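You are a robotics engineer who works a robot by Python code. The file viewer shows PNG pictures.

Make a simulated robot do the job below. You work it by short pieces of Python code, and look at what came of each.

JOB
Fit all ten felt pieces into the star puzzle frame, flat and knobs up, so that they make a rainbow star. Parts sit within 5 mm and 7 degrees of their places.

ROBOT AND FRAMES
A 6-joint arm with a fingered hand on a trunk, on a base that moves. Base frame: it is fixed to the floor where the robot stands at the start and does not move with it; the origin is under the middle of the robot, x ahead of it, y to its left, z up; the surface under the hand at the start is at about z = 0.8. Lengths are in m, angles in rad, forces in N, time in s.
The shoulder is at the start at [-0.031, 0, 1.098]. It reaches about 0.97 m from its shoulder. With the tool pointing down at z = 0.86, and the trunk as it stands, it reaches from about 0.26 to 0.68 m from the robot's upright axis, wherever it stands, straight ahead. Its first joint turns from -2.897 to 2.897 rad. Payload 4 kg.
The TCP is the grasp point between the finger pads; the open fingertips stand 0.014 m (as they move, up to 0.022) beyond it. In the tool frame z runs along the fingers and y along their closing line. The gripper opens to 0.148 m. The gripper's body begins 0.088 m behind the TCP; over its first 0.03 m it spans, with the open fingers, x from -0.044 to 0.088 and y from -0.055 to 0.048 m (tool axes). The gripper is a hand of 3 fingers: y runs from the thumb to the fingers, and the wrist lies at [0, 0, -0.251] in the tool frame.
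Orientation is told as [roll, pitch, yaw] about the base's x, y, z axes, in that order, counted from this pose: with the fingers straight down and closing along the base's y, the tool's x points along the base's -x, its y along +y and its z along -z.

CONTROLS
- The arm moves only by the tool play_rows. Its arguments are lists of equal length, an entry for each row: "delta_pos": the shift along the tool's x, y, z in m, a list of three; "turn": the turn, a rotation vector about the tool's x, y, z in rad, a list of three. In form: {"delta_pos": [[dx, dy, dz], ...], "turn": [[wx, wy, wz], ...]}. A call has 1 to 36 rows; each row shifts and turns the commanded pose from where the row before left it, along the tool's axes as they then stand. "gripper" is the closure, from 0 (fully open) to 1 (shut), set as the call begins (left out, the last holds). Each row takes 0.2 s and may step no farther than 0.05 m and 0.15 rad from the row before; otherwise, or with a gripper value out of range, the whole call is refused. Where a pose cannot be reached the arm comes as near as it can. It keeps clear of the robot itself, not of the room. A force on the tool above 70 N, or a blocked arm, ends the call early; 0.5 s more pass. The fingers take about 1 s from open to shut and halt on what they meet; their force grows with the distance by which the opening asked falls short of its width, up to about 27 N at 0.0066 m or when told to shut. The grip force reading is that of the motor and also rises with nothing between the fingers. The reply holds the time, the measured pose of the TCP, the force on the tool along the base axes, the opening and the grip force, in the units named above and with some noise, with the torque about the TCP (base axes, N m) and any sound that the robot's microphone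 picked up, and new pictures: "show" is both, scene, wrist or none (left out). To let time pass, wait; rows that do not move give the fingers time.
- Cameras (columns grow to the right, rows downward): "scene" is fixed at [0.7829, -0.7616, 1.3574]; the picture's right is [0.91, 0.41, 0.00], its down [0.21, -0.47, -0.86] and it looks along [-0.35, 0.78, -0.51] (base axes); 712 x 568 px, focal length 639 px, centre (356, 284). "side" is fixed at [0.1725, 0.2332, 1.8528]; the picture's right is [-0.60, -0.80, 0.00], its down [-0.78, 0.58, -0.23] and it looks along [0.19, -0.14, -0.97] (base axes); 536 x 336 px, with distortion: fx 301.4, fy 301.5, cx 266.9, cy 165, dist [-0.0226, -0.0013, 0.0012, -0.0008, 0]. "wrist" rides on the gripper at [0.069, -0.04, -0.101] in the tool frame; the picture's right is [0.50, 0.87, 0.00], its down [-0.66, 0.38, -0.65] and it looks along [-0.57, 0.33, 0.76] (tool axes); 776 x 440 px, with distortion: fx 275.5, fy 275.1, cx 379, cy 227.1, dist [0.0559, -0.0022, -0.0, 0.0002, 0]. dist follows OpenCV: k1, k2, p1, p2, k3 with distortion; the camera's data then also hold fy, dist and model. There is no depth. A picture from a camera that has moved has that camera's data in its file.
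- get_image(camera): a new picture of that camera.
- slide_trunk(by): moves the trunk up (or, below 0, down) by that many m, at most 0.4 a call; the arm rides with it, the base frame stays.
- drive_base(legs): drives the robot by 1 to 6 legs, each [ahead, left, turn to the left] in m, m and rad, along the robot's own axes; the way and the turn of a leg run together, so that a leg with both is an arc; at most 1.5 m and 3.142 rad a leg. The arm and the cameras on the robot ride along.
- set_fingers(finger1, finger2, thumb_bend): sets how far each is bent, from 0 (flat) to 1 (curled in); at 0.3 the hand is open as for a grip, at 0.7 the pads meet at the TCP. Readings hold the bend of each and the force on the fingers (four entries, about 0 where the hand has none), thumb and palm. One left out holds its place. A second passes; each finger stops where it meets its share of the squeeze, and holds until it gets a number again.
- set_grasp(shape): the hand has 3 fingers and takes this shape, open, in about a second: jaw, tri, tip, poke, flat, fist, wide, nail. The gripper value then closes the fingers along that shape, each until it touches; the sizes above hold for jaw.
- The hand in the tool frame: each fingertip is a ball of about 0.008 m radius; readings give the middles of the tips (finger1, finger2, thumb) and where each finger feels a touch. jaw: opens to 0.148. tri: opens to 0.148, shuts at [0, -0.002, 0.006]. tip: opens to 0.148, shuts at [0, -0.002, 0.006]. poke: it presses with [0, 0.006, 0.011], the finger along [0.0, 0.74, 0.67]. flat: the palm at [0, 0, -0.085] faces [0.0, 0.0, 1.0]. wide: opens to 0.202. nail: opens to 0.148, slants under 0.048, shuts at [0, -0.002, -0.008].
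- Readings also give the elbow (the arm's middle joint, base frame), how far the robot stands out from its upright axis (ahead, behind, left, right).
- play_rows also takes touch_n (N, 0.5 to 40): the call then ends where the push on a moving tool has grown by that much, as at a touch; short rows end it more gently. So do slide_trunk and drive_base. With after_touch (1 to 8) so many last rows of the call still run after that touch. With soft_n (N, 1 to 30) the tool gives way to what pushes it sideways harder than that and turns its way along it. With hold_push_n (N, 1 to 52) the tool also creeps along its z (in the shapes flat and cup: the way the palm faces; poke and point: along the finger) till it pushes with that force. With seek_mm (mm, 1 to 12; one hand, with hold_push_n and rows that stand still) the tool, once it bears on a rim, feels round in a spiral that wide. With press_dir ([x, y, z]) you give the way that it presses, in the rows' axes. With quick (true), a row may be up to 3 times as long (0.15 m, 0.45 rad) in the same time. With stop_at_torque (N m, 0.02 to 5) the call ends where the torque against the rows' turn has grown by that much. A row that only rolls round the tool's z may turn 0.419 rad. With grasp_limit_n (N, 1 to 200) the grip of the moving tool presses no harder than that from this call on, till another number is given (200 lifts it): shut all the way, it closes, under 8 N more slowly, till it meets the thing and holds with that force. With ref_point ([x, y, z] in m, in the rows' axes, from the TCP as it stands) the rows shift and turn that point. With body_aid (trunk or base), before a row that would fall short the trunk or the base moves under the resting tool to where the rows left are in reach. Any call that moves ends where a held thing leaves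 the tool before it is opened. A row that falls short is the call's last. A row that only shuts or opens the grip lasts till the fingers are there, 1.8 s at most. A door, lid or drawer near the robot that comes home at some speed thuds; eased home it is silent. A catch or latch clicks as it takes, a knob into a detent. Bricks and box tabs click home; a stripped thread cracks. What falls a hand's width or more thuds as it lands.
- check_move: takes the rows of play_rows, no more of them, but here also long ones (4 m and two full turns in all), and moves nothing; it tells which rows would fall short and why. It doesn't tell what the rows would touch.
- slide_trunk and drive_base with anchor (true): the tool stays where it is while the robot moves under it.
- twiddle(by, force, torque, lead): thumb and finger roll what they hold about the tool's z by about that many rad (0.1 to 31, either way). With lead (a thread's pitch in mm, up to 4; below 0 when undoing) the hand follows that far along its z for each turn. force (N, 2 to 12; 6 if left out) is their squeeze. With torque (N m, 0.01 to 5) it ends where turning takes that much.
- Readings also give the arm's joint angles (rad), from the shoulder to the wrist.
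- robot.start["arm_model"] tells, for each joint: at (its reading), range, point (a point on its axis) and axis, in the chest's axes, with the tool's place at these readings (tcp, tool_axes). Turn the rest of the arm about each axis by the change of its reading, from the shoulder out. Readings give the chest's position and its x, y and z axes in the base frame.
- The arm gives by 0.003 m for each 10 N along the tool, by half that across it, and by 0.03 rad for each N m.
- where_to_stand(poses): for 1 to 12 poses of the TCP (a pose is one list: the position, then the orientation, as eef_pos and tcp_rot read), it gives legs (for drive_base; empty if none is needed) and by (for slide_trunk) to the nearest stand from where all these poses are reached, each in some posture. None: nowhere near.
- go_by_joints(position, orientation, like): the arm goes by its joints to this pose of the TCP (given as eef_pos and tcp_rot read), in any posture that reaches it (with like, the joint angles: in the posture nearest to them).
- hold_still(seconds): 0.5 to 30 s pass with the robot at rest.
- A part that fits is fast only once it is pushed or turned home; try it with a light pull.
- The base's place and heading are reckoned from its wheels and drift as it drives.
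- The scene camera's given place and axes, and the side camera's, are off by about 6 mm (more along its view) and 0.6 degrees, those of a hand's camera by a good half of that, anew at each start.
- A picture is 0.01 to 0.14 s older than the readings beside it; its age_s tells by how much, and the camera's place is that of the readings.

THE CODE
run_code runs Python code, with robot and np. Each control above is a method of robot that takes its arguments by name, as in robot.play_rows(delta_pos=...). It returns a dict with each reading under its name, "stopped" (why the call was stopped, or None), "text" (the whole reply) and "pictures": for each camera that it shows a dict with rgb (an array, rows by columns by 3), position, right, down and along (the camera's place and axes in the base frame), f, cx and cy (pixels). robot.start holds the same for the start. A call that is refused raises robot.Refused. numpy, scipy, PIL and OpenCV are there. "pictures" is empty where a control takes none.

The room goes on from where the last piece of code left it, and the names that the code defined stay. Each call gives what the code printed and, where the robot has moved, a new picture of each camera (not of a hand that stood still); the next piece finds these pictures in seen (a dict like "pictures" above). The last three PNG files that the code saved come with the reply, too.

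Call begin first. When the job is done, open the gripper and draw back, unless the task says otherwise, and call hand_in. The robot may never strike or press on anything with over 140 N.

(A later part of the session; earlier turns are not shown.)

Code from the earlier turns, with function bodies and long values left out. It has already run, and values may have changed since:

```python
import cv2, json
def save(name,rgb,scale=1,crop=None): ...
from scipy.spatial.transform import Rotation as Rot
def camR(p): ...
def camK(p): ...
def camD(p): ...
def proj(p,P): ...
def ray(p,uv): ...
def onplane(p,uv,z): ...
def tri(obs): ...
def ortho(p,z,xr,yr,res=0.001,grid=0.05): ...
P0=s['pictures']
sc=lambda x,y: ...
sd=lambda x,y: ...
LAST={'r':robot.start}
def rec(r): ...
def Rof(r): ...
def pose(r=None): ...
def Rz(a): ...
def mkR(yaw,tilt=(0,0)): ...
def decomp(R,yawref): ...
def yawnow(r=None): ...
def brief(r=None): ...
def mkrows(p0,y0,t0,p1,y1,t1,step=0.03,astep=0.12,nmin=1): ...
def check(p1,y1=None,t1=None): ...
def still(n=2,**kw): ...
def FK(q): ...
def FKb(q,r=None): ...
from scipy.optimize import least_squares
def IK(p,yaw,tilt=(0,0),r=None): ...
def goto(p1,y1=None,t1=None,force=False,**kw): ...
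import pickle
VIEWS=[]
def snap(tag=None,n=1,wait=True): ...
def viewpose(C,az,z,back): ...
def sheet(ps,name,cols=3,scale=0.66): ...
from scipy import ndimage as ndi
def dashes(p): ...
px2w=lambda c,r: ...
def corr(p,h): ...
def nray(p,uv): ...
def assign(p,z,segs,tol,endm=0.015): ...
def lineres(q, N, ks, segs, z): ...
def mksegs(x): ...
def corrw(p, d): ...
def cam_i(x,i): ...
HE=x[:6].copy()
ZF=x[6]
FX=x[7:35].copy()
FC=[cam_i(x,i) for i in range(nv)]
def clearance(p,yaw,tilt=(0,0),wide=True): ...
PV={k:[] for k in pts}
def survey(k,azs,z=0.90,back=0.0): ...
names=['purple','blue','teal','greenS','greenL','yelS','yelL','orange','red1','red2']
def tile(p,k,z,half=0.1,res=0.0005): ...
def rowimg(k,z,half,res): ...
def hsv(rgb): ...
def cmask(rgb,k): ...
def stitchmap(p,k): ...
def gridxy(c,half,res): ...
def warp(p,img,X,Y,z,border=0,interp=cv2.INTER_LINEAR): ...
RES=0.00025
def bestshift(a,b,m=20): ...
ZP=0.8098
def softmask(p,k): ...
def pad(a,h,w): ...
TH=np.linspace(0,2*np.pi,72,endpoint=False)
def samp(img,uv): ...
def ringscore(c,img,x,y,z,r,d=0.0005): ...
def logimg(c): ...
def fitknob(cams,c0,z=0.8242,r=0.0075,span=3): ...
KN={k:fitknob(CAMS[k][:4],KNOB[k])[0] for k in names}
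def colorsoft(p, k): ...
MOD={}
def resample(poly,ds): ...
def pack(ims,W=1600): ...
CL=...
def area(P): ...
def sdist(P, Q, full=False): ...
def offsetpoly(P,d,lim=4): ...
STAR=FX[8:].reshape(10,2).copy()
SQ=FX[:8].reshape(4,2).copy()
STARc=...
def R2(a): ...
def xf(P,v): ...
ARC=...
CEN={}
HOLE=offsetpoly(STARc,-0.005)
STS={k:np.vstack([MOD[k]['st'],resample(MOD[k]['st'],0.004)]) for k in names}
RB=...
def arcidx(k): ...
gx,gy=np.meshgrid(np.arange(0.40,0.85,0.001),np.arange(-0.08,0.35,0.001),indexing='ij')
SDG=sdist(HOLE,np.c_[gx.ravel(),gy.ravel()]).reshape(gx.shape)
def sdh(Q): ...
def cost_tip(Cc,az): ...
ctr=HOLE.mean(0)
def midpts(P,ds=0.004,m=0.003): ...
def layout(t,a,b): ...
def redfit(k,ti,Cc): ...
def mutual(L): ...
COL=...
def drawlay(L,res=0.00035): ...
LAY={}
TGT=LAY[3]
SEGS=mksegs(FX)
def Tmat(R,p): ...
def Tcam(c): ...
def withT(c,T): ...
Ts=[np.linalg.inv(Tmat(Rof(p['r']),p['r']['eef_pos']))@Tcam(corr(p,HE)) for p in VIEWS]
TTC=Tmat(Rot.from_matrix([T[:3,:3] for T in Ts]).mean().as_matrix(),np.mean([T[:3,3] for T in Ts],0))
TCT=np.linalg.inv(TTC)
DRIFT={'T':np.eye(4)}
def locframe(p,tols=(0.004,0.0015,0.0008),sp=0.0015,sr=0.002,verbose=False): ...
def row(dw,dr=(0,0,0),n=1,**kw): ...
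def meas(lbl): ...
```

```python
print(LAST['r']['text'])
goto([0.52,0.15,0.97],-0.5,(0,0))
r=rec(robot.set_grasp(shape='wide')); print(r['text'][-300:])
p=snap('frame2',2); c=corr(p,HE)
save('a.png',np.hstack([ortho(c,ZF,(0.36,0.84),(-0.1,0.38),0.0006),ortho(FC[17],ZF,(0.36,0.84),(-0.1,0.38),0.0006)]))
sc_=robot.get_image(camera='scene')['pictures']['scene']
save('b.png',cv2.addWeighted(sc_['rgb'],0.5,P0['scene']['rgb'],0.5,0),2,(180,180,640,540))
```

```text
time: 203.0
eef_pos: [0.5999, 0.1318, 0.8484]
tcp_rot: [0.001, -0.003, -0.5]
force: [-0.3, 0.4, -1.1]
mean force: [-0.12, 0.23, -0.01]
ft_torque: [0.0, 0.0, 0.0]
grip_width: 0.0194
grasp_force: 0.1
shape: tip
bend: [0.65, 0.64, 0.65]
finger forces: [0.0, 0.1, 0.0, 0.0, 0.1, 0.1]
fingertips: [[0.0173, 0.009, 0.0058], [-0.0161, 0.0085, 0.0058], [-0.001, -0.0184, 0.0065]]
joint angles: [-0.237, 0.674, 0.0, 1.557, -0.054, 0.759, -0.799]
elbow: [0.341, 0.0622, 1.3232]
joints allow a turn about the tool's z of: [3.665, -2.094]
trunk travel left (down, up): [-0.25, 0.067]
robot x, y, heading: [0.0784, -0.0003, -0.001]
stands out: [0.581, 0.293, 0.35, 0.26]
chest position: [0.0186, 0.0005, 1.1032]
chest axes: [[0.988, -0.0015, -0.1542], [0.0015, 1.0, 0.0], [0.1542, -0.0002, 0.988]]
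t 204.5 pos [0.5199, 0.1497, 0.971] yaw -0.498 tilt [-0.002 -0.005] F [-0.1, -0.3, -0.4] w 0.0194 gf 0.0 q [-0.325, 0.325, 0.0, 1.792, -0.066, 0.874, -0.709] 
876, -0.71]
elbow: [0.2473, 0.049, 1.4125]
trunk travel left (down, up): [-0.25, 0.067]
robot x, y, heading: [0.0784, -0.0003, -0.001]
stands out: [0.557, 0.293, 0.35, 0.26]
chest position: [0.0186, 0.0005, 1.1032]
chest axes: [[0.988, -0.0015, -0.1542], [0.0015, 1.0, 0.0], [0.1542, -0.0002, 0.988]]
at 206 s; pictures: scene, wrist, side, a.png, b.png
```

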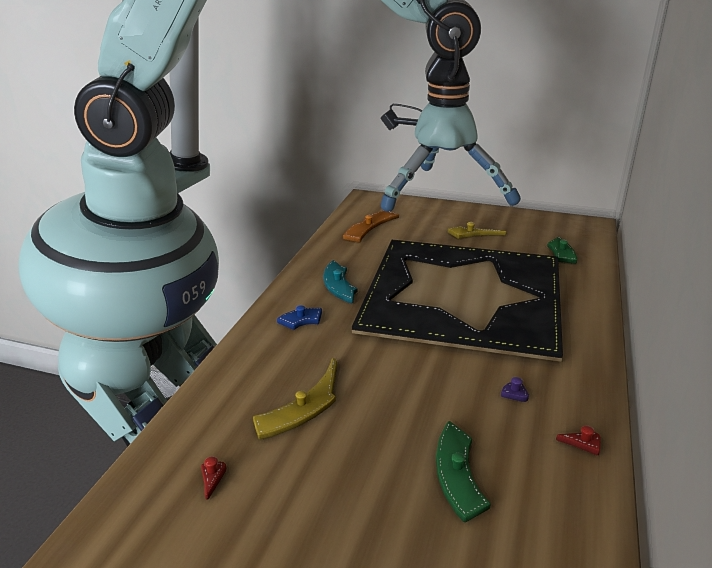

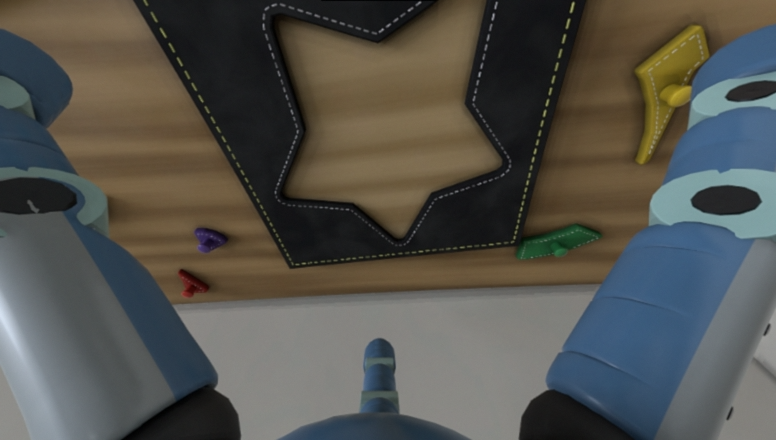

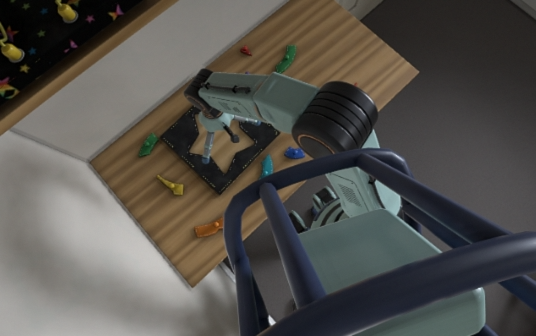

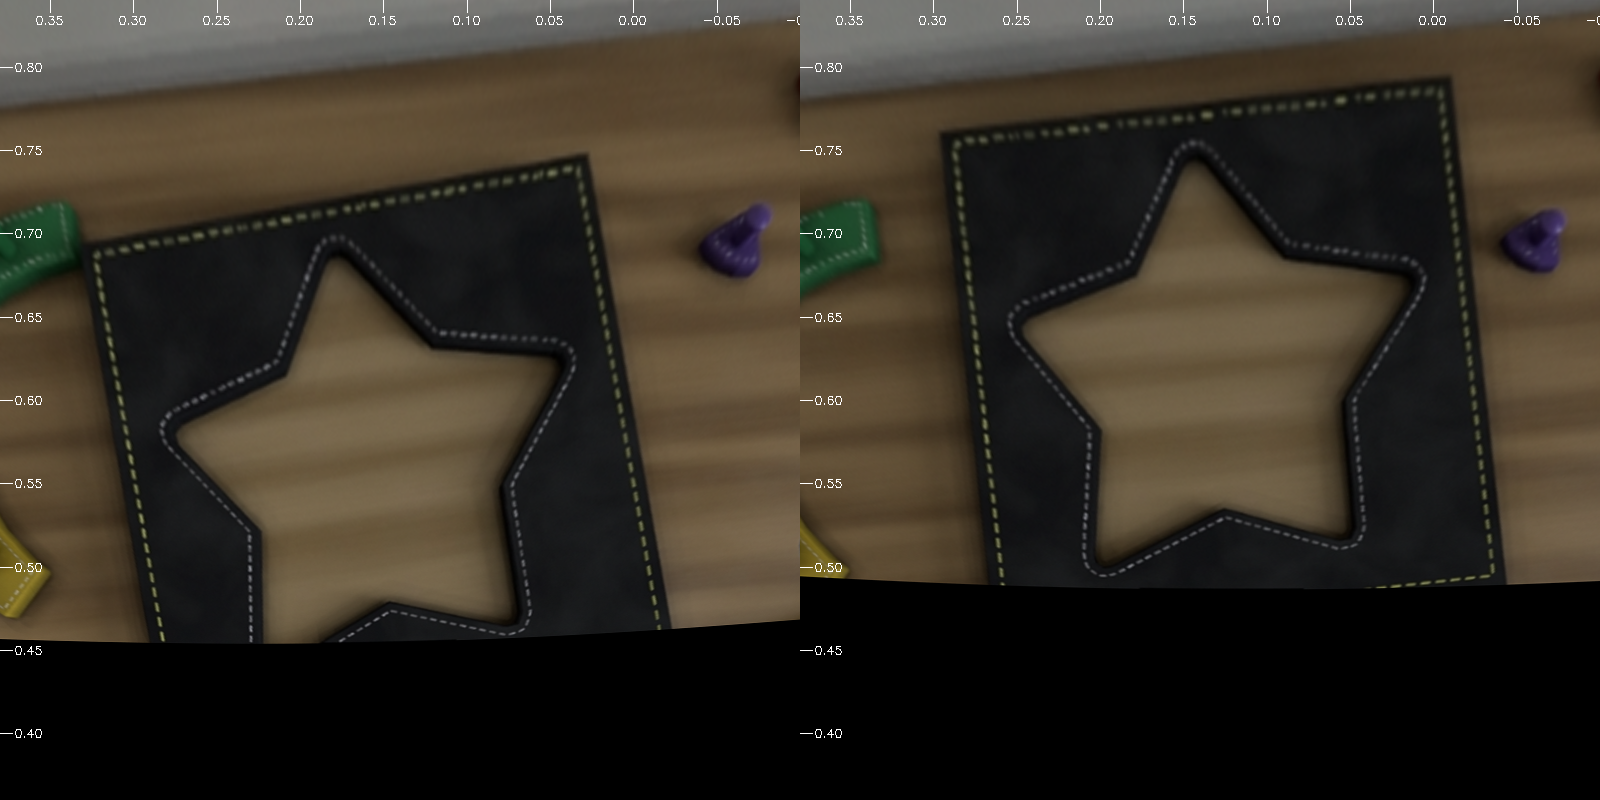

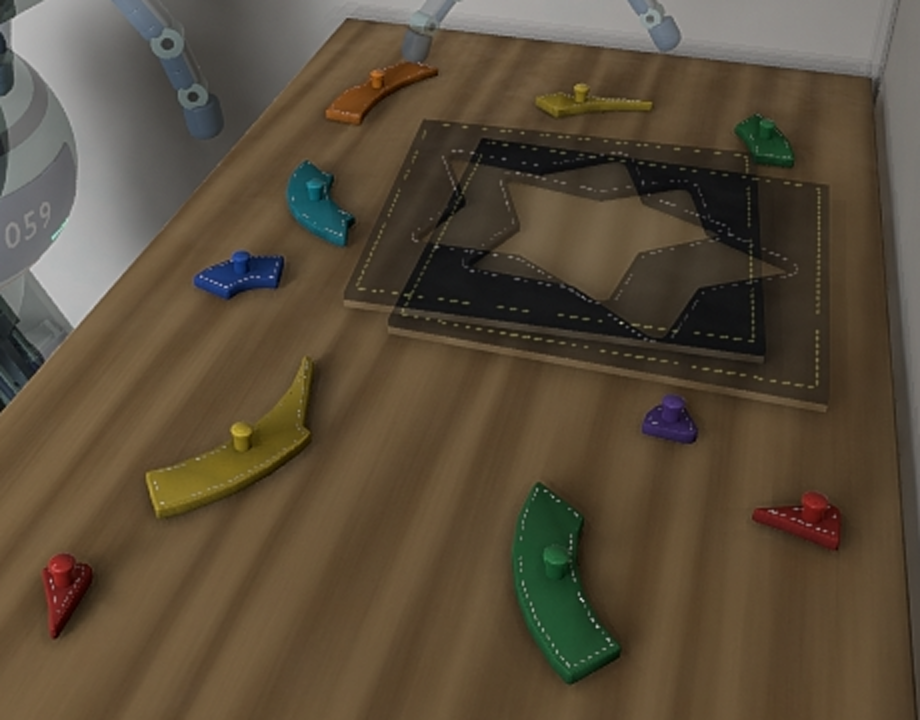

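```python
def T2(v,z=0): return Tmat(Rz(v[2]),[v[0],v[1],z])
gx,gy=np.meshgrid(np.arange(0.30,0.95,0.001),np.arange(-0.2,0.45,0.001),indexing='ij')
GQ=np.c_[gx.ravel(),gy.ravel()]
DTF=np.minimum(abs(sdist(STARc,GQ)),abs(sdist(SQ if area(SQ)>0 else SQ[::-1],GQ))).reshape(gx.shape); del GQ
def findframe(p,span=0.09,aspan=0.25):
    c=withT(p,DRIFT['T']@Tcam(corr(p,HE))); uv=dashes(p); uv=uv[ray(c,uv)[:,2]<-0.45]; W=onplane(c,uv,ZF)[:,:2]-ctr
    W=W[np.linalg.norm(W,axis=1)<0.3]; best=(-1,)
    for sp_,st_,asp,ast,sg in ((span,0.004,aspan,0.025,0.004),(0.005,0.001,0.025,0.005,0.0015)):
        v0=np.zeros(3) if best[0]<0 else best[1]; best=(-1,)
        g=np.arange(-sp_,sp_+1e-6,st_); S=np.array(np.meshgrid(g,g)).reshape(2,-1).T+v0[:2]
        for a in v0[2]+np.arange(-asp,asp+1e-6,ast):
            Q=(W@R2(a).T+ctr)[None]+S[:,None]
            i=np.clip(((Q[...,0]-0.30)/0.001+.5).astype(int),0,DTF.shape[0]-1); j=np.clip(((Q[...,1]+0.2)/0.001+.5).astype(int),0,DTF.shape[1]-1)
            sc=np.exp(-(DTF[i,j]/sg)**2).sum(1); b=sc.argmax()
            if sc[b]>best[0]: best=(sc[b],np.r_[S[b],a])
    v=best[1]; M=T2(np.r_[ctr+v[:2]-R2(v[2])@ctr,v[2]])
    return M,v,best[0],len(W)
def planar(T,about):
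    a=np.arctan2(T[1,0]-T[0,1],T[0,0]+T[1,1]); q=(T@np.r_[about,ZF,1])[:2]
    return np.r_[q-np.array(about),a]
def updrift(ps):
    vs=[]
    for p in ps:
        c=locframe(p,verbose=True); T=Tcam(c)@np.linalg.inv(Tcam(corr(p,HE))); a=(np.linalg.inv(T)@np.r_[ctr,ZF,1])[:2]
        vs.append(np.r_[a,planar(T,a)[2]])
    v=np.mean(vs,0); DRIFT['T']=T2(np.r_[ctr-R2(v[2])@v[:2],v[2]]); print('frame centre now',np.round(v[:2],4),'turn',round(-v[2],4),'spread',np.round(np.std(vs,0)*1e3,1))
M,v,sc,n=findframe(p); print(v,sc,n); DRIFT['T']=M@DRIFT['T']
ps=[p]
for q,y in (([0.50,0.15,0.95],-0.5),([0.55,0.10,0.95],0.6),([0.55,0.21,0.95],-1.8)):
    goto(q,y,(0,0),quiet=True); ps.append(snap('frame2'))
updrift(ps)
r=rec(robot.set_grasp(shape='tip')); still(3,gripper=0.86)
goto([0.55,0.15,0.86],-0.5,(0,0))
def meas(lbl):
    p=snap('t'); VIEWS.pop(); c=locframe(p); T=np.linalg.inv(DRIFT['T'])@Tcam(c)@TCT; e=np.array(LAST['r']['eef_pos']); e2=(Tcam(corr(p,HE))@TCT)[:3,3]
    print(lbl,np.round(e*1e3,1),np.round(e2*1e3,1),np.round(T[:3,3]*1e3,2),'yaw %.4f %.4f'%(yawnow()[0],decomp(T[:3,:3],-0.5)[0]),c['n'])
meas('0')
for d in [(0.5,0,0)]*3+[(-0.5,0,0)]*3+[(0,0.5,0)]*4+[(0,-0.5,0)]*4+[(0,0,-5)]*2:
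    row(np.array(d)*1e-3); meas(d)
```

```text
[ 0.054 -0.03  -0.065] 160.51241215192746 196
frame n=158 rms=0.10px d=[ 0.7 -0.5 -1.1  1.5 -1.  -0.1]
frame n=169 rms=0.13px d=[ 1.4  0.2  0.2  0.7 -1.5 -1. ]
frame n=170 rms=0.09px d=[ 0.2 -1.2  0.6 -0.1 -0.5 -3.1]
frame n=161 rms=0.14px d=[ 0.9 -0.9 -0.5 -1.3  0.1 -1.5]
frame centre now [0.5611 0.1577] turn 0.0664 spread [0.4 0.7 1.1]
t 220.8 pos [0.5528, 0.1501, 0.8599] yaw -0.498 tilt [0.006 0.003] F [-0.2, 0.1, 0.3] w 0.0209 gf 0.1 q [-0.29, 0.579, 0.0, 1.721, -0.058, 0.695, -0.744] 
0 [552.7 150.3 860. ] [553.1 149.9 860.3] [553.18 149.9  860.49] yaw -0.4990 -0.4997 90
(0.5, 0, 0) [552.7 150.3 860.1] [553.1 149.9 860.4] [553.19 149.93 860.54] yaw -0.5010 -0.5006 94
(0.5, 0, 0) [552.7 150.3 860.1] [553.1 149.9 860.4] [553.18 149.94 860.54] yaw -0.5010 -0.5007 88
(0.5, 0, 0) [554.5 150.  860.8] [553.9 151.4 860.1] [554.07 150.37 860.53] yaw -0.5010 -0.5007 91
(-0.5, 0, 0) [553.3 150.  860.4] [553.8 150.1 859.3] [553.19 149.93 860.54] yaw -0.5010 -0.5008 90
(-0.5, 0, 0) [553.3 150.  860.4] [553.8 150.1 859.3] [553.14 149.94 860.53] yaw -0.5010 -0.5008 89
(-0.5, 0, 0) [552.6 150.3 860.2] [553.3 152.4 859.9] [552.76 150.88 860.54] yaw -0.5010 -0.5005 90
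(0, 0.5, 0) [552.6 150.3 860.2] [553.3 152.4 859.9] [552.77 150.87 860.53] yaw -0.5010 -0.5006 89
(0, 0.5, 0) [552.6 150.3 860.2] [553.3 152.4 859.9] [552.77 150.87 860.52] yaw -0.5010 -0.5007 91
(0, 0.5, 0) [553.  151.8 861. ] [553.8 152.8 860.1] [553.27 152.21 860.52] yaw -0.5010 -0.5005 90
(0, 0.5, 0) [553.1 151.9 861. ] [553.9 152.8 860.1] [553.32 152.22 860.53] yaw -0.5010 -0.5005 90
(0, -0.5, 0) [553.1 151.8 861. ] [553.9 152.8 860.1] [553.32 152.22 860.52] yaw -0.5010 -0.5006 91
(0, -0.5, 0) [552.3 150.9 859.5] [551.6 151.6 858.8] [552.37 151.78 859.55] yaw -0.5010 -0.5008 88
(0, -0.5, 0) [553.  150.9 859.5] [554.4 151.4 859.7] [552.76 150.87 859.56] yaw -0.5010 -0.5008 90
(0, -0.5, 0) [553.  150.9 859.5] [554.4 151.4 859.7] [552.75 150.87 859.56] yaw -0.5010 -0.5007 88
(0, 0, -5) [553.5 149.6 856.1] [553.9 151.  856.4] [552.81 150.89 856.53] yaw -0.5010 -0.5004 93
(0, 0, -5) [553.8 150.7 851.1] [553.1 151.4 850.3] [552.57 150.83 850.74] yaw -0.5010 -0.5007 89
at 232 s; pictures: scene, wrist, side
```

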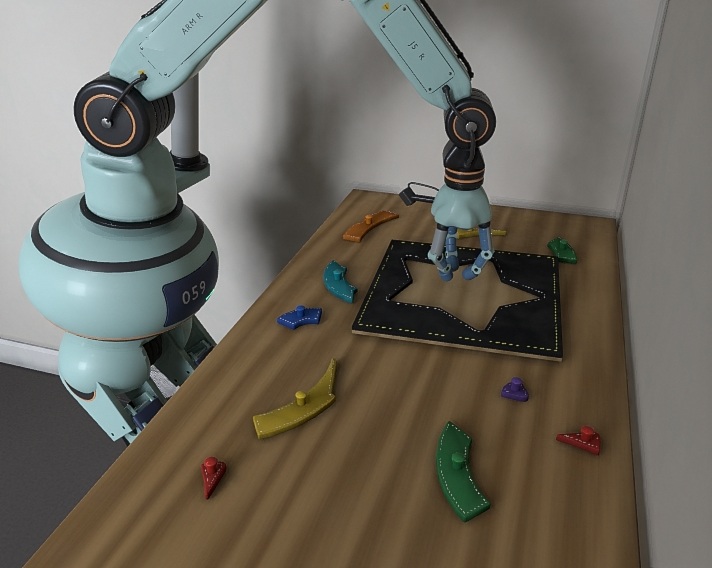

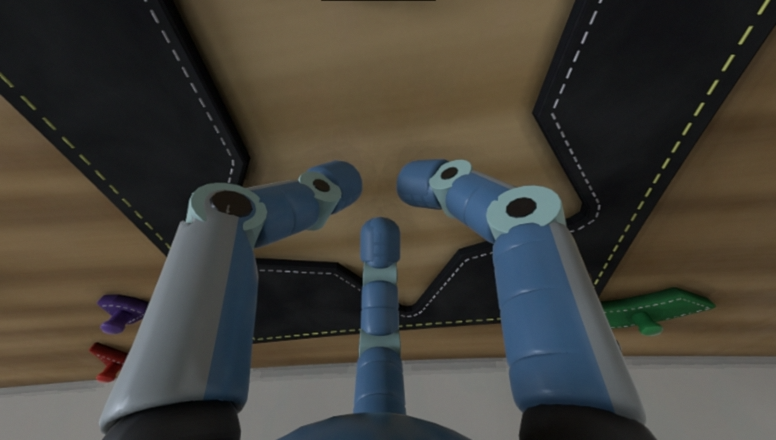

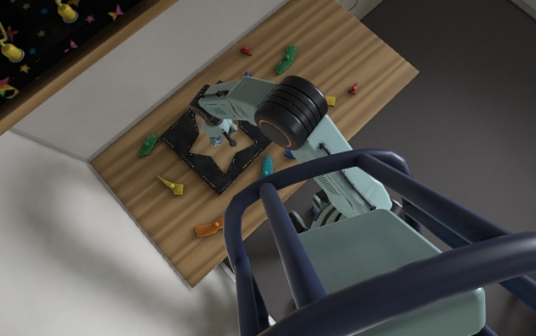

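```python
still(2,gripper=0.9)
row([0,0,-0.016],n=2); meas('above')
r=row([0,0,-0.02],n=20,touch_n=2.0); print(r['text']); meas('touch')
r=still(3); print(r['mean force'],r['finger forces'],r['fingertips'])
for i in range(3):
    row([0,0,0.001]); r=still(3); print(r['mean force'],r['finger forces']); meas('up')
row([0,0,0.04],n=3); brief()
```

```text
above [552.3 150.1 834.1] [553.1 151.7 834.5] [552.8  150.94 834.55] yaw -0.5000 -0.5010 88
time: 237.2
eef_pos: [0.5537, 0.1502, 0.8242]
tcp_rot: [0.003, 0.005, -0.5]
force: [-0.4, -0.1, 1.0]
ft_torque: [-0.01, 0.01, 0.0]
grip_width: 0.0138
grasp_force: 0.1
shape: tip
bend: [0.66, 0.66, 0.66]
finger forces: [0.0, 0.3, 0.0, 0.0, 0.1, 0.1]
fingertips: [[0.0128, 0.007, 0.006], [-0.0126, 0.0079, 0.0062], [0.0001, -0.0152, 0.0057]]
joint angles: [-0.288, 0.649, 0.0, 1.723, -0.065, 0.625, -0.735]
elbow: [0.3373, 0.0732, 1.3328]
joints allow a turn about the tool's z of: [3.665, -2.269]
trunk travel left (down, up): [-0.25, 0.067]
robot x, y, heading: [0.0784, -0.0003, -0.001]
stands out: [0.532, 0.293, 0.35, 0.26]
chest position: [0.0186, 0.0005, 1.1031]
chest axes: [[0.988, -0.0015, -0.1541], [0.0015, 1.0, 0.0], [0.1541, -0.0002, 0.988]]
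stopped in row 13: the force on the tool changed by as much as was asked; the commanded pose now lies on the row's line, as far along as the tool got
touch [553.7 150.2 824.2] [552.9 150.9 822.9] [552.48 150.05 823.53] yaw -0.5000 -0.5013 84
[-0.14, -0.24, 0.1] [0.0, 0.3, 0.0, 0.1, 0.1, 0.0] [[0.0128, 0.007, 0.006], [-0.0126, 0.0079, 0.0062], [0.0001, -0.0152, 0.0057]]
[-0.15, -0.09, -0.35] [0.0, 0.0, 0.0, 0.1, 0.1, 0.1]
up [552.6 150.5 824.5] [551.9 151.  824.6] [551.82 150.28 824.06] yaw -0.5000 -0.5014 81
[0.12, -0.21, 0.12] [0.0, 0.0, 0.1, 0.0, 0.0, 0.1]
up [551.7 150.2 823.9] [553.6 151.3 823.8] [551.82 150.31 825.07] yaw -0.5000 -0.5013 82
[-0.13, 0.17, 0.09] [0.0, 0.0, 0.1, 0.1, 0.1, 0.0]
up [553.  149.5 825.7] [552.2 151.7 825.7] [551.86 150.35 826.09] yaw -0.5000 -0.5011 87
t 243.6 pos [0.5516, 0.149, 0.8672] yaw -0.500 tilt [0.005 0.003] F [-0.5, -0.9, 0.5] w 0.0138 gf 0.1 q [-0.293, 0.564, 0.0, 1.728, -0.059, 0.703, -0.737]
at 244 s; pictures: scene, wrist, side
```

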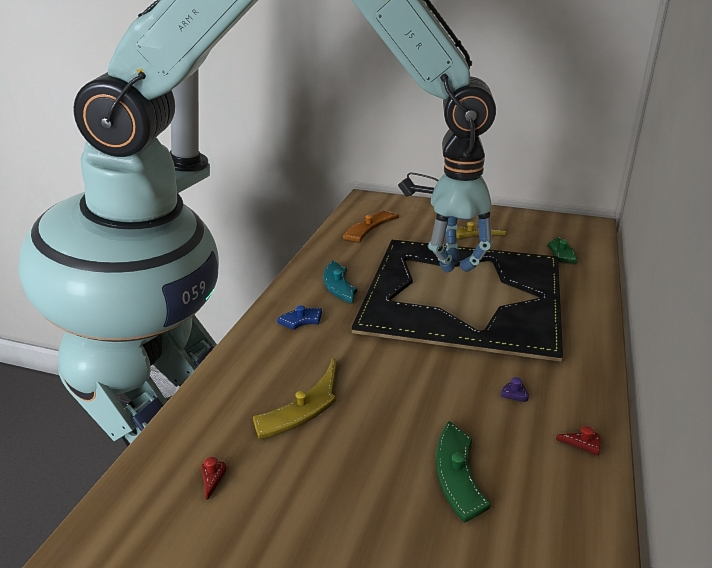

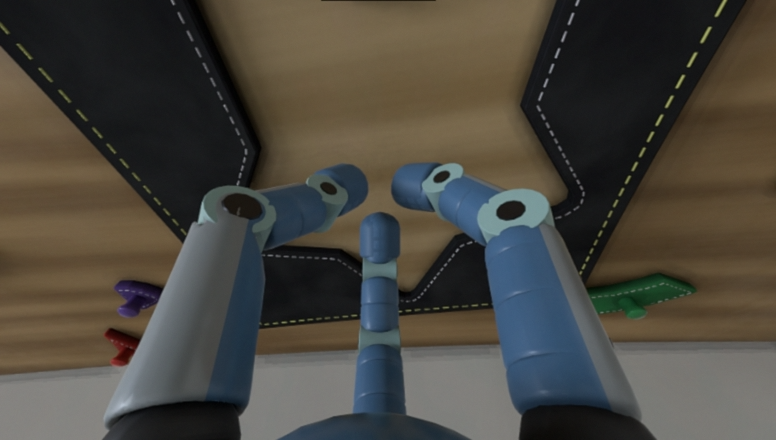

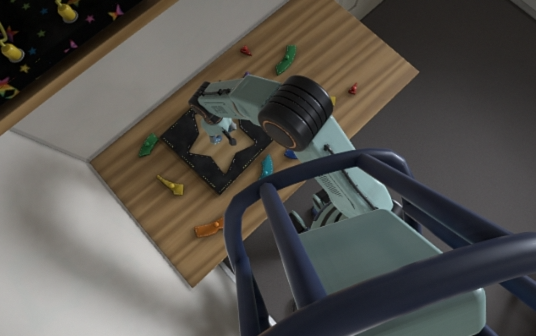

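```python
def probe(x,y,z0,yaw):
    goto([x,y,0.87],yaw,(0,0),quiet=True); goto([x,y,z0],yaw,(0,0),quiet=True)
    r=row([0,0,-0.014],n=20,touch_n=2.5); print(r['stopped']); r=still(3); print(r['mean force'],r['finger forces']); meas('touch')
    row([0,0,0.04],n=3)
probe(0.58,-0.06,0.824,0.6)
probe(0.56,0.04,0.839,0.6)
probe(0.56,0.15,0.832,0.6)
```

```text
stopped in row 17: the force on the tool changed by as much as was asked; the commanded pose now lies on the row's line, as far along as the tool got
[-0.07, -0.06, 0.37] [0.2, 0.0, 0.0, 0.0, 0.1, 0.0]
touch [581.2 -61.  816.1] [581.  -60.3 815.1] [580.42 -60.42 815.29] yaw 0.5950 0.5957 56
stopped in row 14: the force on the tool changed by as much as was asked; the commanded pose now lies on the row's line, as far along as the tool got
[-0.14, 0.02, 0.26] [0.1, 0.0, 0.0, 0.0, 0.0, 0.1]
touch [559.1  38.9 829.9] [559.3  39.9 830.7] [559.48  39.79 830.48] yaw 0.6030 0.6044 103
stopped in row 15: the force on the tool changed by as much as was asked; the commanded pose now lies on the row's line, as far along as the tool got
[0.11, -0.14, 0.42] [0.1, 0.0, 0.0, 0.0, 0.3, 0.1]
touch [559.5 150.4 823.2] [561.9 151.5 822.8] [559.96 151.26 823.44] yaw 0.5970 0.5979 88
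at 268 s; pictures: scene, wrist, side
```

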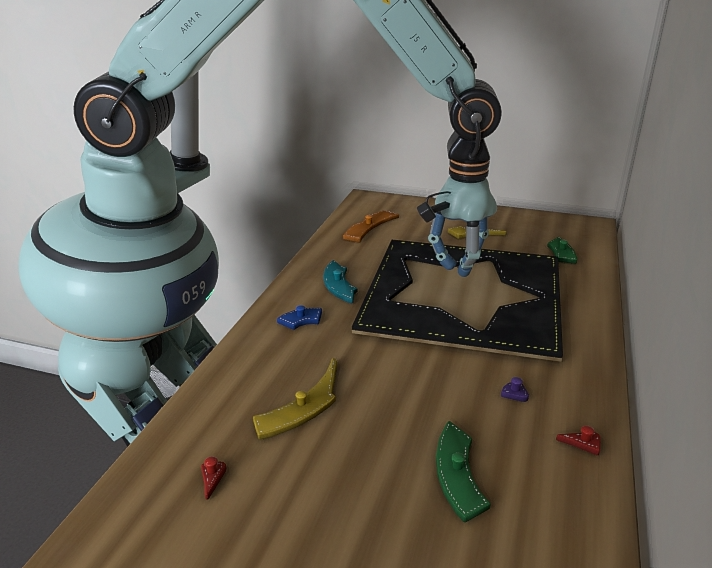

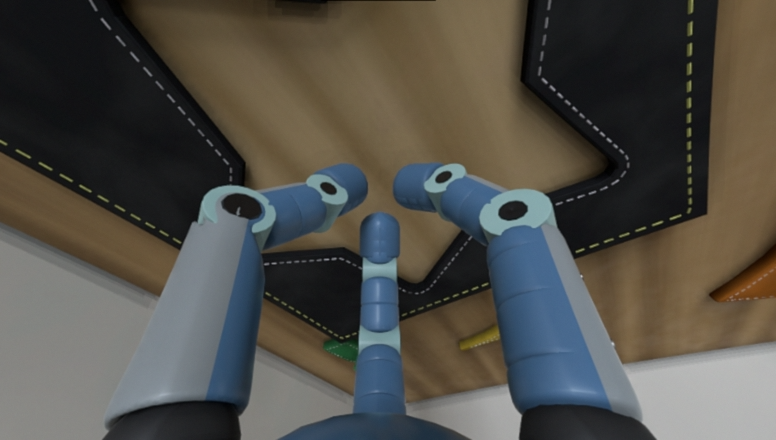

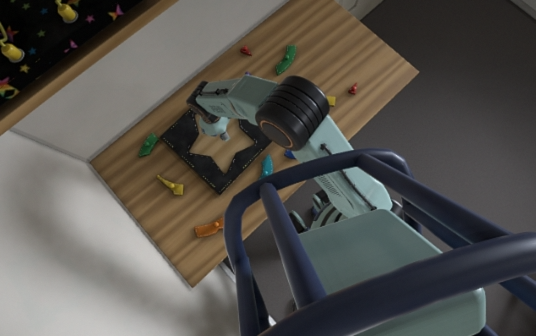

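```python
for k in names:
    m=MOD[k]; P=m['st']; _,ei=sdist(P,m['dash'],True); E=(np.roll(P,-1,0)-P)[ei]; m['tan']=E/np.linalg.norm(E,axis=1)[:,None]
    m['outl']=offsetpoly(P,0.004,2.5)
def rectify(c,T,k,marg=0.014,res=0.00025,img=None):
    P=MOD[k]['st']; lo=P.min(0)-marg; hi=P.max(0)+marg
    xs=np.arange(hi[0],lo[0],-res); ys=np.arange(hi[1],lo[1],-res); Y,X=np.meshgrid(ys,xs)
    W=np.stack([X,Y,0*X],-1)@T[:3,:3].T+T[:3,3]; uv=proj(c,W).astype(np.float32)
    im=cv2.remap(c['rgb'] if img is None else img,uv[...,0],uv[...,1],cv2.INTER_CUBIC,borderMode=cv2.BORDER_CONSTANT,borderValue=0)
    return im,hi
def smap(im,k):
    g=im.astype(np.float32).min(2); se=cv2.getStructuringElement(cv2.MORPH_ELLIPSE,(13,13))
    op=np.dstack([cv2.morphologyEx(im[...,i],cv2.MORPH_OPEN,se) for i in range(3)])
    th=g-cv2.morphologyEx(g,cv2.MORPH_OPEN,se)
    ok=cv2.blur(cmask(op,k).astype(np.float32),(13,13))>0.6
    return cv2.GaussianBlur(th*ok,(0,0),1.6),ok
def dT(v): return Tmat(Rot.from_rotvec(v[3:]).as_matrix(),v[:3])
def locpiece(c,k,T0,span=0.006,aspan=0.12,sz=0.0008,st=0.003,knob=True,sxy=0.02,verbose=True,thr=3.5):
    m=MOD[k]; D=m['dash']; res=0.00025; T=T0.copy()
    if span>0:
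        im,hi=rectify(c,T,k,0.008+span+aspan*0.08); S,ok=smap(im,k); S=cv2.GaussianBlur(np.minimum(S,15),(0,0),1.5); best=(-1,)
        g=np.arange(-span,span+1e-6,0.0005); Sh=np.array(np.meshgrid(g,g)).reshape(2,-1).T; da=0.0005/np.linalg.norm(D,axis=1).max()
        for a in np.arange(-aspan,aspan+1e-6,da):
            Q=(D@R2(a).T)[None]+Sh[:,None]; i=np.clip(((hi[0]-Q[...,0])/res+.5).astype(int),0,S.shape[0]-1); j=np.clip(((hi[1]-Q[...,1])/res+.5).astype(int),0,S.shape[1]-1)
            sc=S[i,j].sum(1); b=sc.argmax()
            if sc[b]>best[0]: best=(sc[b],np.r_[Sh[b],a])
        T=T@T2(best[1])
    Tp=T.copy(); v=np.zeros(6); lg=logimg(c)
    for it,win in enumerate((0.0016,0.0012,0.0009)):
        im,hi=rectify(c,T,k,0.008); S,ok=smap(im,k); ob=[];ix=[]; w_=int(win/res); ok=cv2.erode(ok.astype(np.uint8),np.ones((7,7)))
        for n_,d in enumerate(D):
            i=int(round((hi[0]-d[0])/res)); j=int(round((hi[1]-d[1])/res)); sub=S[i-w_:i+w_+1,j-w_:j+w_+1]; a,b=np.unravel_index(sub.argmax(),sub.shape)
            i+=a-w_; j+=b-w_
            if S[i,j]<thr or not ok[i,j] or S[i,j]<S[i-2:i+3,j-2:j+3].max()*0.9: continue
            yy,xx=np.mgrid[i-8:i+9,j-8:j+9]; w=np.maximum(S[i-8:i+9,j-8:j+9]-0.5*S[i,j],0)*(np.hypot(yy-i,xx-j)<8.5)
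            ob.append([hi[0]-res*(w*yy).sum()/w.sum(),hi[1]-res*(w*xx).sum()/w.sum(),0]); ix.append(n_)
        if len(ix)<3: print(k,'too few dashes',len(ix)); return None,dict(n=len(ix))
        Wd=np.array(ob)@T[:3,:3].T+T[:3,3]-c['position']; tn=m['tan'][ix]; nn=np.c_[tn[:,1],-tn[:,0]]
        def f(v):
            Ti=np.linalg.inv(Tp@dT(v)); o=Ti[:3,:3]@c['position']+Ti[:3,3]; d=Wd@Ti[:3,:3].T; e=(o+d*(-o[2]/d[:,2])[:,None])[:,:2]-D[ix]
            return np.r_[(e*nn).sum(1)/0.00015,(e*tn).sum(1)/0.0004,v[:2]/sxy,v[2]/sz,v[3:5]/st]
        o=least_squares(f,v,loss='soft_l1',f_scale=1.5,x_scale=[.001,.001,.001,.01,.01,.01]); v=o.x; T=Tp@dT(v)
    sd=np.sqrt(np.diag(np.linalg.inv(o.jac.T@o.jac)))
    info=dict(n=len(ix),rms=float(np.median(abs(o.fun[:len(ix)]))*0.15*1.48),sd=sd,ix=ix)
    if verbose: print(k,'n=%d/%d rms=%.2fmm'%(len(ix),len(D),info['rms']),'pos',np.round(T[:3,3]*1e3,1),'yaw %.3f'%yawT(T),'tilt',np.round(tiltT(T),3),'sd',np.round(sd*1e3,1))
    return T,info
def yawT(T): return np.arctan2(T[1,0]-T[0,1],T[0,0]+T[1,1])
def tiltT(T): return np.array([-T[1,2],T[0,2]])
def overlay(c,items,scale=2,crop=None):
    im=cv2.resize(c['rgb'],None,fx=scale,fy=scale,interpolation=cv2.INTER_CUBIC)
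    for k,T,col in items:
        P=resample(MOD[k]['outl'],0.002); W=np.c_[P,0*P[:,0]]@T[:3,:3].T+T[:3,3]
        uv=((proj(c,W)+.5)*scale-.5); cv2.polylines(im,[(uv*16).astype(np.int32)],True,col,1,cv2.LINE_AA,4)
        W=np.c_[0.0075*np.cos(TH),0.0075*np.sin(TH),0*TH+0.0144]@T[:3,:3].T+T[:3,3]
        uv=((proj(c,W)+.5)*scale-.5); cv2.polylines(im,[(uv*16).astype(np.int32)],True,col,1,cv2.LINE_AA,4)
    if crop: x0,y0,x1,y1=[int(a*scale) for a in crop]; im=im[y0:y1,x0:x1]
    return im
PT={k:T2([KN[k][0],KN[k][1],0],ZP) for k in names}   # present poses in the readings' frame
def tgtT(k,z=0.8179,off=(0,0)): return np.linalg.inv(DRIFT['T'])@T2(TGT[k]+np.r_[off,0],z)
def wrap(a): return (a+np.pi)%(2*np.pi)-np.pi
for k in names:
    T=tgtT(k); print(k,np.round(T[:2,3],4),'rot %.2f'%wrap(yawT(T)-yawT(PT[k])))
for k in names:
    locpiece(corr(PV[k][0],HE),k,PT[k])
```

```text
purple [0.4586 0.2099] rot 3.12
blue [0.4868 0.1944] rot -2.93
teal [0.5172 0.1778] rot 1.96
greenS [0.5692 0.2211] rot -0.44
greenL [0.5255 0.1278] rot 1.85
yelS [0.5358 0.0911] rot 3.05
yelL [0.5946 0.1727] rot 0.09
orange [0.6193 0.1285] rot 2.86
red1 [0.619  0.0645] rot -2.14
red2 [0.6734 0.1758] rot -0.95
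purple n=14/17 rms=0.07mm pos [703.3 -65.1 809.8] yaw -0.001 tilt [-0.  0.] sd [0.3 0.1 0.6 3.  2.9 5.6]
blue n=24/34 rms=0.05mm pos [352.6 -22.1 809.2] yaw -0.001 tilt [-0.001 -0.001] sd [0.1 0.1 0.3 2.9 2.9 2.3]
teal n=54/59 rms=0.04mm pos [355.5 107.  810.2] yaw -0.002 tilt [-0.001  0.001] sd [0.1 0.1 0.2 2.5 2.6 1.3]
greenS n=33/41 rms=0.05mm pos [695.1 383.  809.5] yaw 0.002 tilt [-0.001 -0.001] sd [0.1 0.1 0.2 2.8 2.4 2. ]
greenL n=60/62 rms=0.04mm pos [ 669.6 -231.7  809.2] yaw -0.000 tilt [-0. -0.] sd [0.1 0.1 0.1 2.3 2.4 1.2]
yelS n=35/41 rms=0.03mm pos [513.7 393.3 809.3] yaw 0.001 tilt [-0. -0.] sd [0.  0.1 0.3 2.9 2.8 1.5]
yelL n=64/73 rms=0.06mm pos [ 454.4 -206.5  809.5] yaw 0.001 tilt [-0.001  0.002] sd [0.1 0.  0.2 2.2 2.7 0.9]
orange n=65/71 rms=0.05mm pos [313.4 343.6 810.4] yaw -0.000 tilt [ 0.002 -0.   ] sd [0.  0.1 0.2 2.1 2.7 0.5]
red1 n=15/20 rms=0.13mm pos [ 797.9 -127.1  809.1] yaw 0.002 tilt [-0.001  0.   ] sd [0.6 0.4 0.7 3.  2.9 4.8]
red2 n=15/18 rms=0.05mm pos [ 416.2 -350.5  809.2] yaw 0.000 tilt [-0. -0.] sd [0.1 0.3 0.7 3.  3.  4.1]
at 268 s; pictures: none, as the robot has not moved
```

```python
def movetool(Tnow,Tdes,step=0.01,astep=0.1,nmin=1,**kw):
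    D=np.linalg.inv(Tnow)@Tdes; rv=Rot.from_matrix(D[:3,:3]).as_rotvec(); d=D[:3,3]
    n=int(max(nmin,np.ceil(np.linalg.norm(d)/step),np.ceil(np.linalg.norm(rv)/astep))); dp=[]
    for i in range(n): dp.append((Rot.from_rotvec(rv*i/n).as_matrix().T@d/n).tolist())
    r=rec(robot.play_rows(delta_pos=dp,turn=[(rv/n).tolist()]*n,**kw))
    if r['stopped']: print('STOP',r['stopped'])
    return r
def look(n=1):
    p=snap('w',n); VIEWS.pop(); LAST['p']=p; return p
GZ=0.016
def align(k,dz,yaw,tilt=(0,0),span=0.006,aspan=0.1,**kw):
    c=corr(look(),HE); T,info=locpiece(c,k,PT[k],span,aspan); Tt=Tcam(c)@TCT
    if T is None or info['n']<5: raise RuntimeError('piece not found')
    PT[k]=T2([T[0,3],T[1,3],yawT(T)],PT[k][2,3])
    R=mkR(yaw,tilt); pd=T[:3,3]+[0,0,dz-0.006]-0.006*R[:,2]
    print('  tool-piece',np.round((Tt[:3,3]+0.006*Tt[:3,2]+[0,0,0.006]-T[:3,3])*1e3,1),'tool tilt',np.round(decomp(Tt[:3,:3],yaw)[1],3))
    return movetool(Tt,Tmat(R,pd),**kw)
def status(k,Tguess=None,**kw):
    c=corr(look(),HE); Tt=Tcam(c)@TCT
    T,info=locpiece(c,k,PT[k] if Tguess is None else Tt@Tguess,**kw)
    if T is None: save('a.png',c['rgb'],2); return None
    H=np.linalg.inv(Tt)@T; print('  in tool',np.round(H[:3,3]*1e3,2),'axis',np.round(H[:3,2],3),'yaw %.3f'%np.arctan2(H[1,0],-H[0,0]))
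    save('a.png',overlay(c,[(k,T,(255,255,255))],3,(130,0,630,330))); return H
k='purple'; yaw=0.7
print(clearance(np.r_[KN[k],0.826],yaw,wide=False),IK(np.r_[KN[k],0.826],yaw))
goto([0.6,0.05,0.89],yaw,(0,0),gripper=0.8); goto(np.r_[KN[k],0.875],yaw,(0,0))
align(k,0.04,yaw); align(k,0.024,yaw); align(k,GZ,yaw,touch_n=4,step=0.003)
H=status(k); print(LAST['r']['force'],LAST['r']['finger forces'])
```

```text
0.050903066388670606 (array([ 0.1  ,  0.937,  0.   ,  1.071,  0.019,  0.98 , -2.382]), True, 0.0)
t 268.9 pos [0.6031, 0.0473, 0.8905] yaw 0.698 tilt [-0.001 -0.001] F [-0.5, -0.3, 0.1] w 0.0295 gf 0.0 q [-0.089, 0.579, 0.0, 1.593, -0.019, 0.815, -2.169] 
t 270.7 pos [0.7006, -0.0636, 0.8764] yaw 0.705 tilt [0.    0.001] F [0.1, 0.1, -1.2] w 0.0295 gf 0.1 q [0.096, 0.855, 0.0, 1.079, 0.017, 1.054, -2.382] 
purple n=15/17 rms=0.06mm pos [702.4 -66.1 809.3] yaw -0.003 tilt [-0.001 -0.   ] sd [0.1 0.2 0.5 3.  3.  6. ]
  tool-piece [-1.   3.7 67. ] tool tilt [0.001 0.002]
purple n=14/17 rms=0.05mm pos [703.2 -66.1 809.8] yaw -0.003 tilt [0.001 0.   ] sd [0.1 0.2 0.5 3.  3.  6.7]
  tool-piece [ 1.  -0.1 39.6] tool tilt [0.001 0.002]
purple n=10/17 rms=0.01mm pos [702.7 -66.  810.2] yaw -0.002 tilt [ 0. -0.] sd [0.1 0.3 0.5 3.  3.  8.4]
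  tool-piece [-0.2 -0.9 24.7] tool tilt [-0.     0.002]
purple n=11/17 rms=0.06mm pos [703.2 -66.3 809.3] yaw -0.007 tilt [-0.  0.] sd [0.1 0.3 0.5 3.  3.  8. ]
  in tool [-0.29 -0.32 14.95] axis [-0.002 -0.004 -1.   ] yaw -0.710
[0.3, -0.5, 0.0] [0.0, 0.0, 0.1, 0.0, 0.1, 0.0]
at 275 s; pictures: scene, wrist, side, a.png
```

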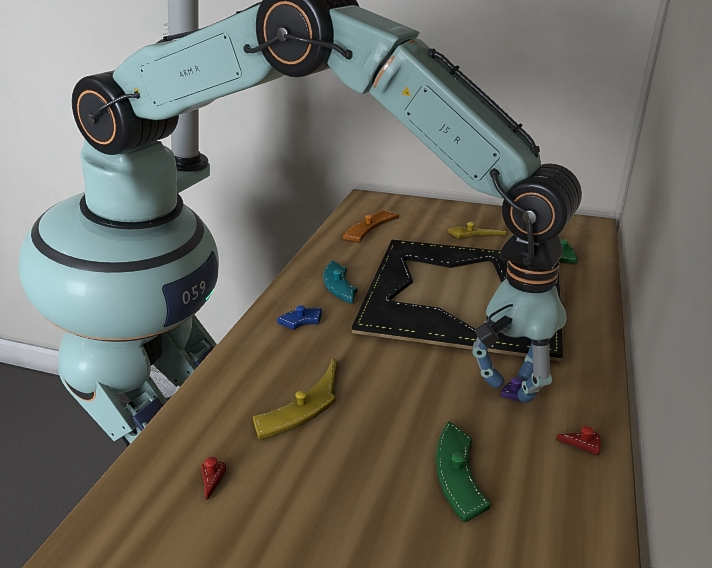

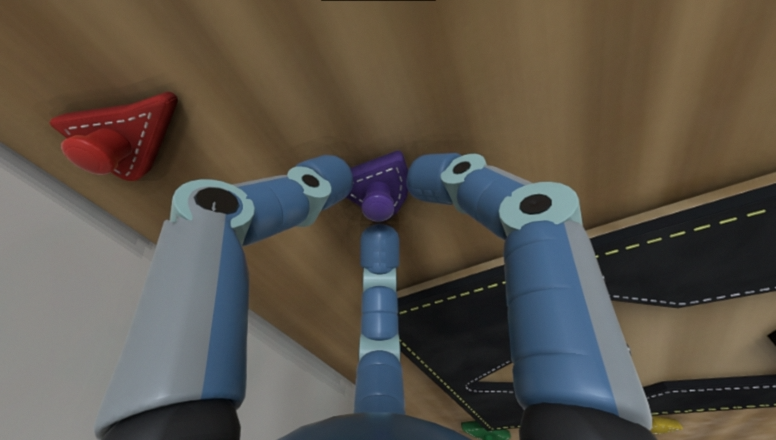

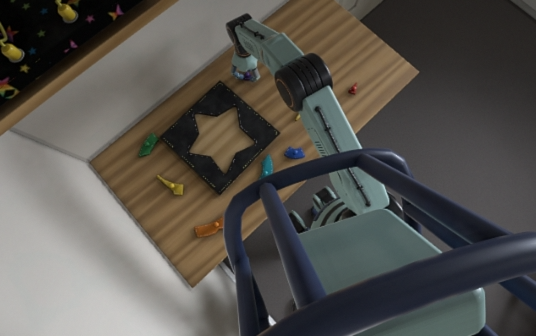

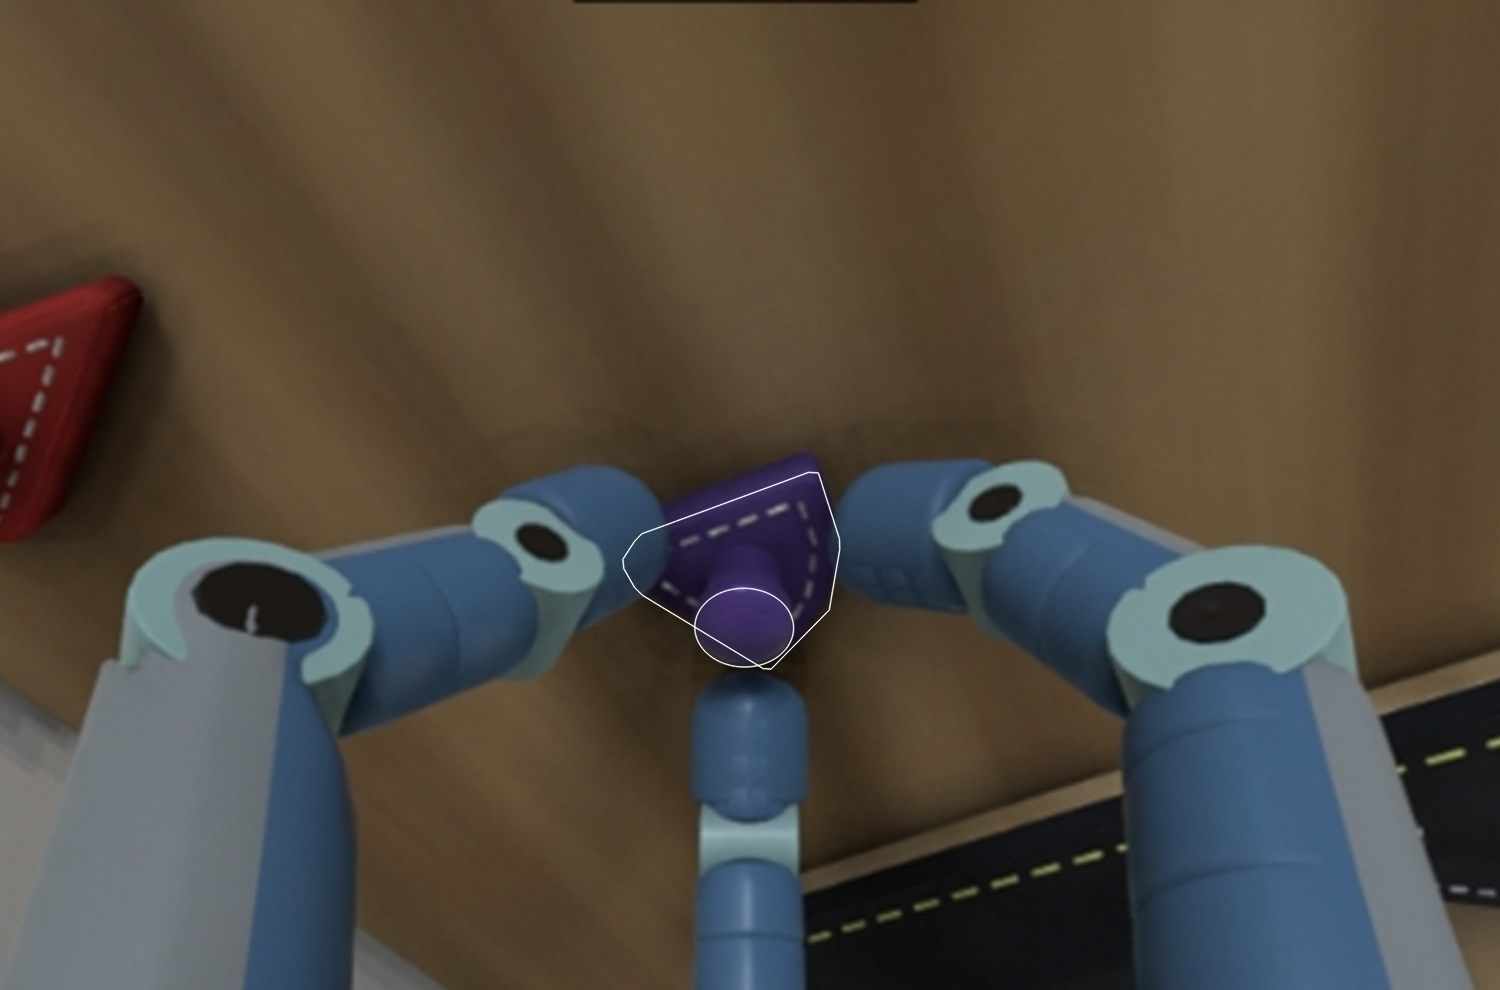

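```python
row([0,0,0.0007])
r=still(1,gripper=0.86); r=still(5,gripper=1.0,grasp_limit_n=7); print(r['grip_width'],r['grasp_force'],r['finger forces'],r['fingertips'],r['mean force'])
H=status(k,H,span=0.003,aspan=0.15,st=0.03,sz=0.002)
r=row([0,0,0.02],n=4); print(r['text'])
H=status(k,H,span=0.003,aspan=0.15,st=0.03,sz=0.002)
```

```text
0.0101 7.0 [6.4, 6.5, 0.0, 0.0, 6.1, 0.0] [[0.0113, 0.0057, 0.0041], [-0.01, 0.007, 0.0056], [0.0007, -0.0124, 0.0058]] [-0.04, 0.06, -0.09]
purple too few dashes 2
time: 279.4
eef_pos: [0.7009, -0.0666, 0.8464]
tcp_rot: [-0.006, -0.003, 0.704]
force: [0.3, -0.1, 0.7]
ft_torque: [0.0, -0.03, 0.03]
grip_width: 0.0106
grasp_force: 7.4
shape: tip
bend: [0.68, 0.68, 0.67]
finger forces: [6.0, 6.1, 0.0, 0.1, 6.3, 0.0]
fingertips: [[0.0113, 0.0057, 0.0041], [-0.0102, 0.0056, 0.0053], [0.0007, -0.0124, 0.0058]]
touch: [[0.0064, 0.0033, 0.0055], [-0.0045, 0.0043, 0.0058], [-0.0012, -0.0067, 0.0054]]
joint angles: [0.101, 0.895, 0.0, 1.091, 0.016, 0.995, -2.384]
elbow: [0.3906, -0.0326, 1.2491]
joints allow a turn about the tool's z of: [5.411, -0.524]
trunk travel left (down, up): [-0.25, 0.067]
robot x, y, heading: [0.0784, -0.0003, -0.001]
stands out: [0.673, 0.293, 0.35, 0.26]
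chest position: [0.0185, 0.0005, 1.1032]
chest axes: [[0.9881, -0.0015, -0.154], [0.0015, 1.0, 0.0], [0.154, -0.0002, 0.9881]]
purple too few dashes 2
at 280 s; pictures: scene, wrist, side, a.png
```

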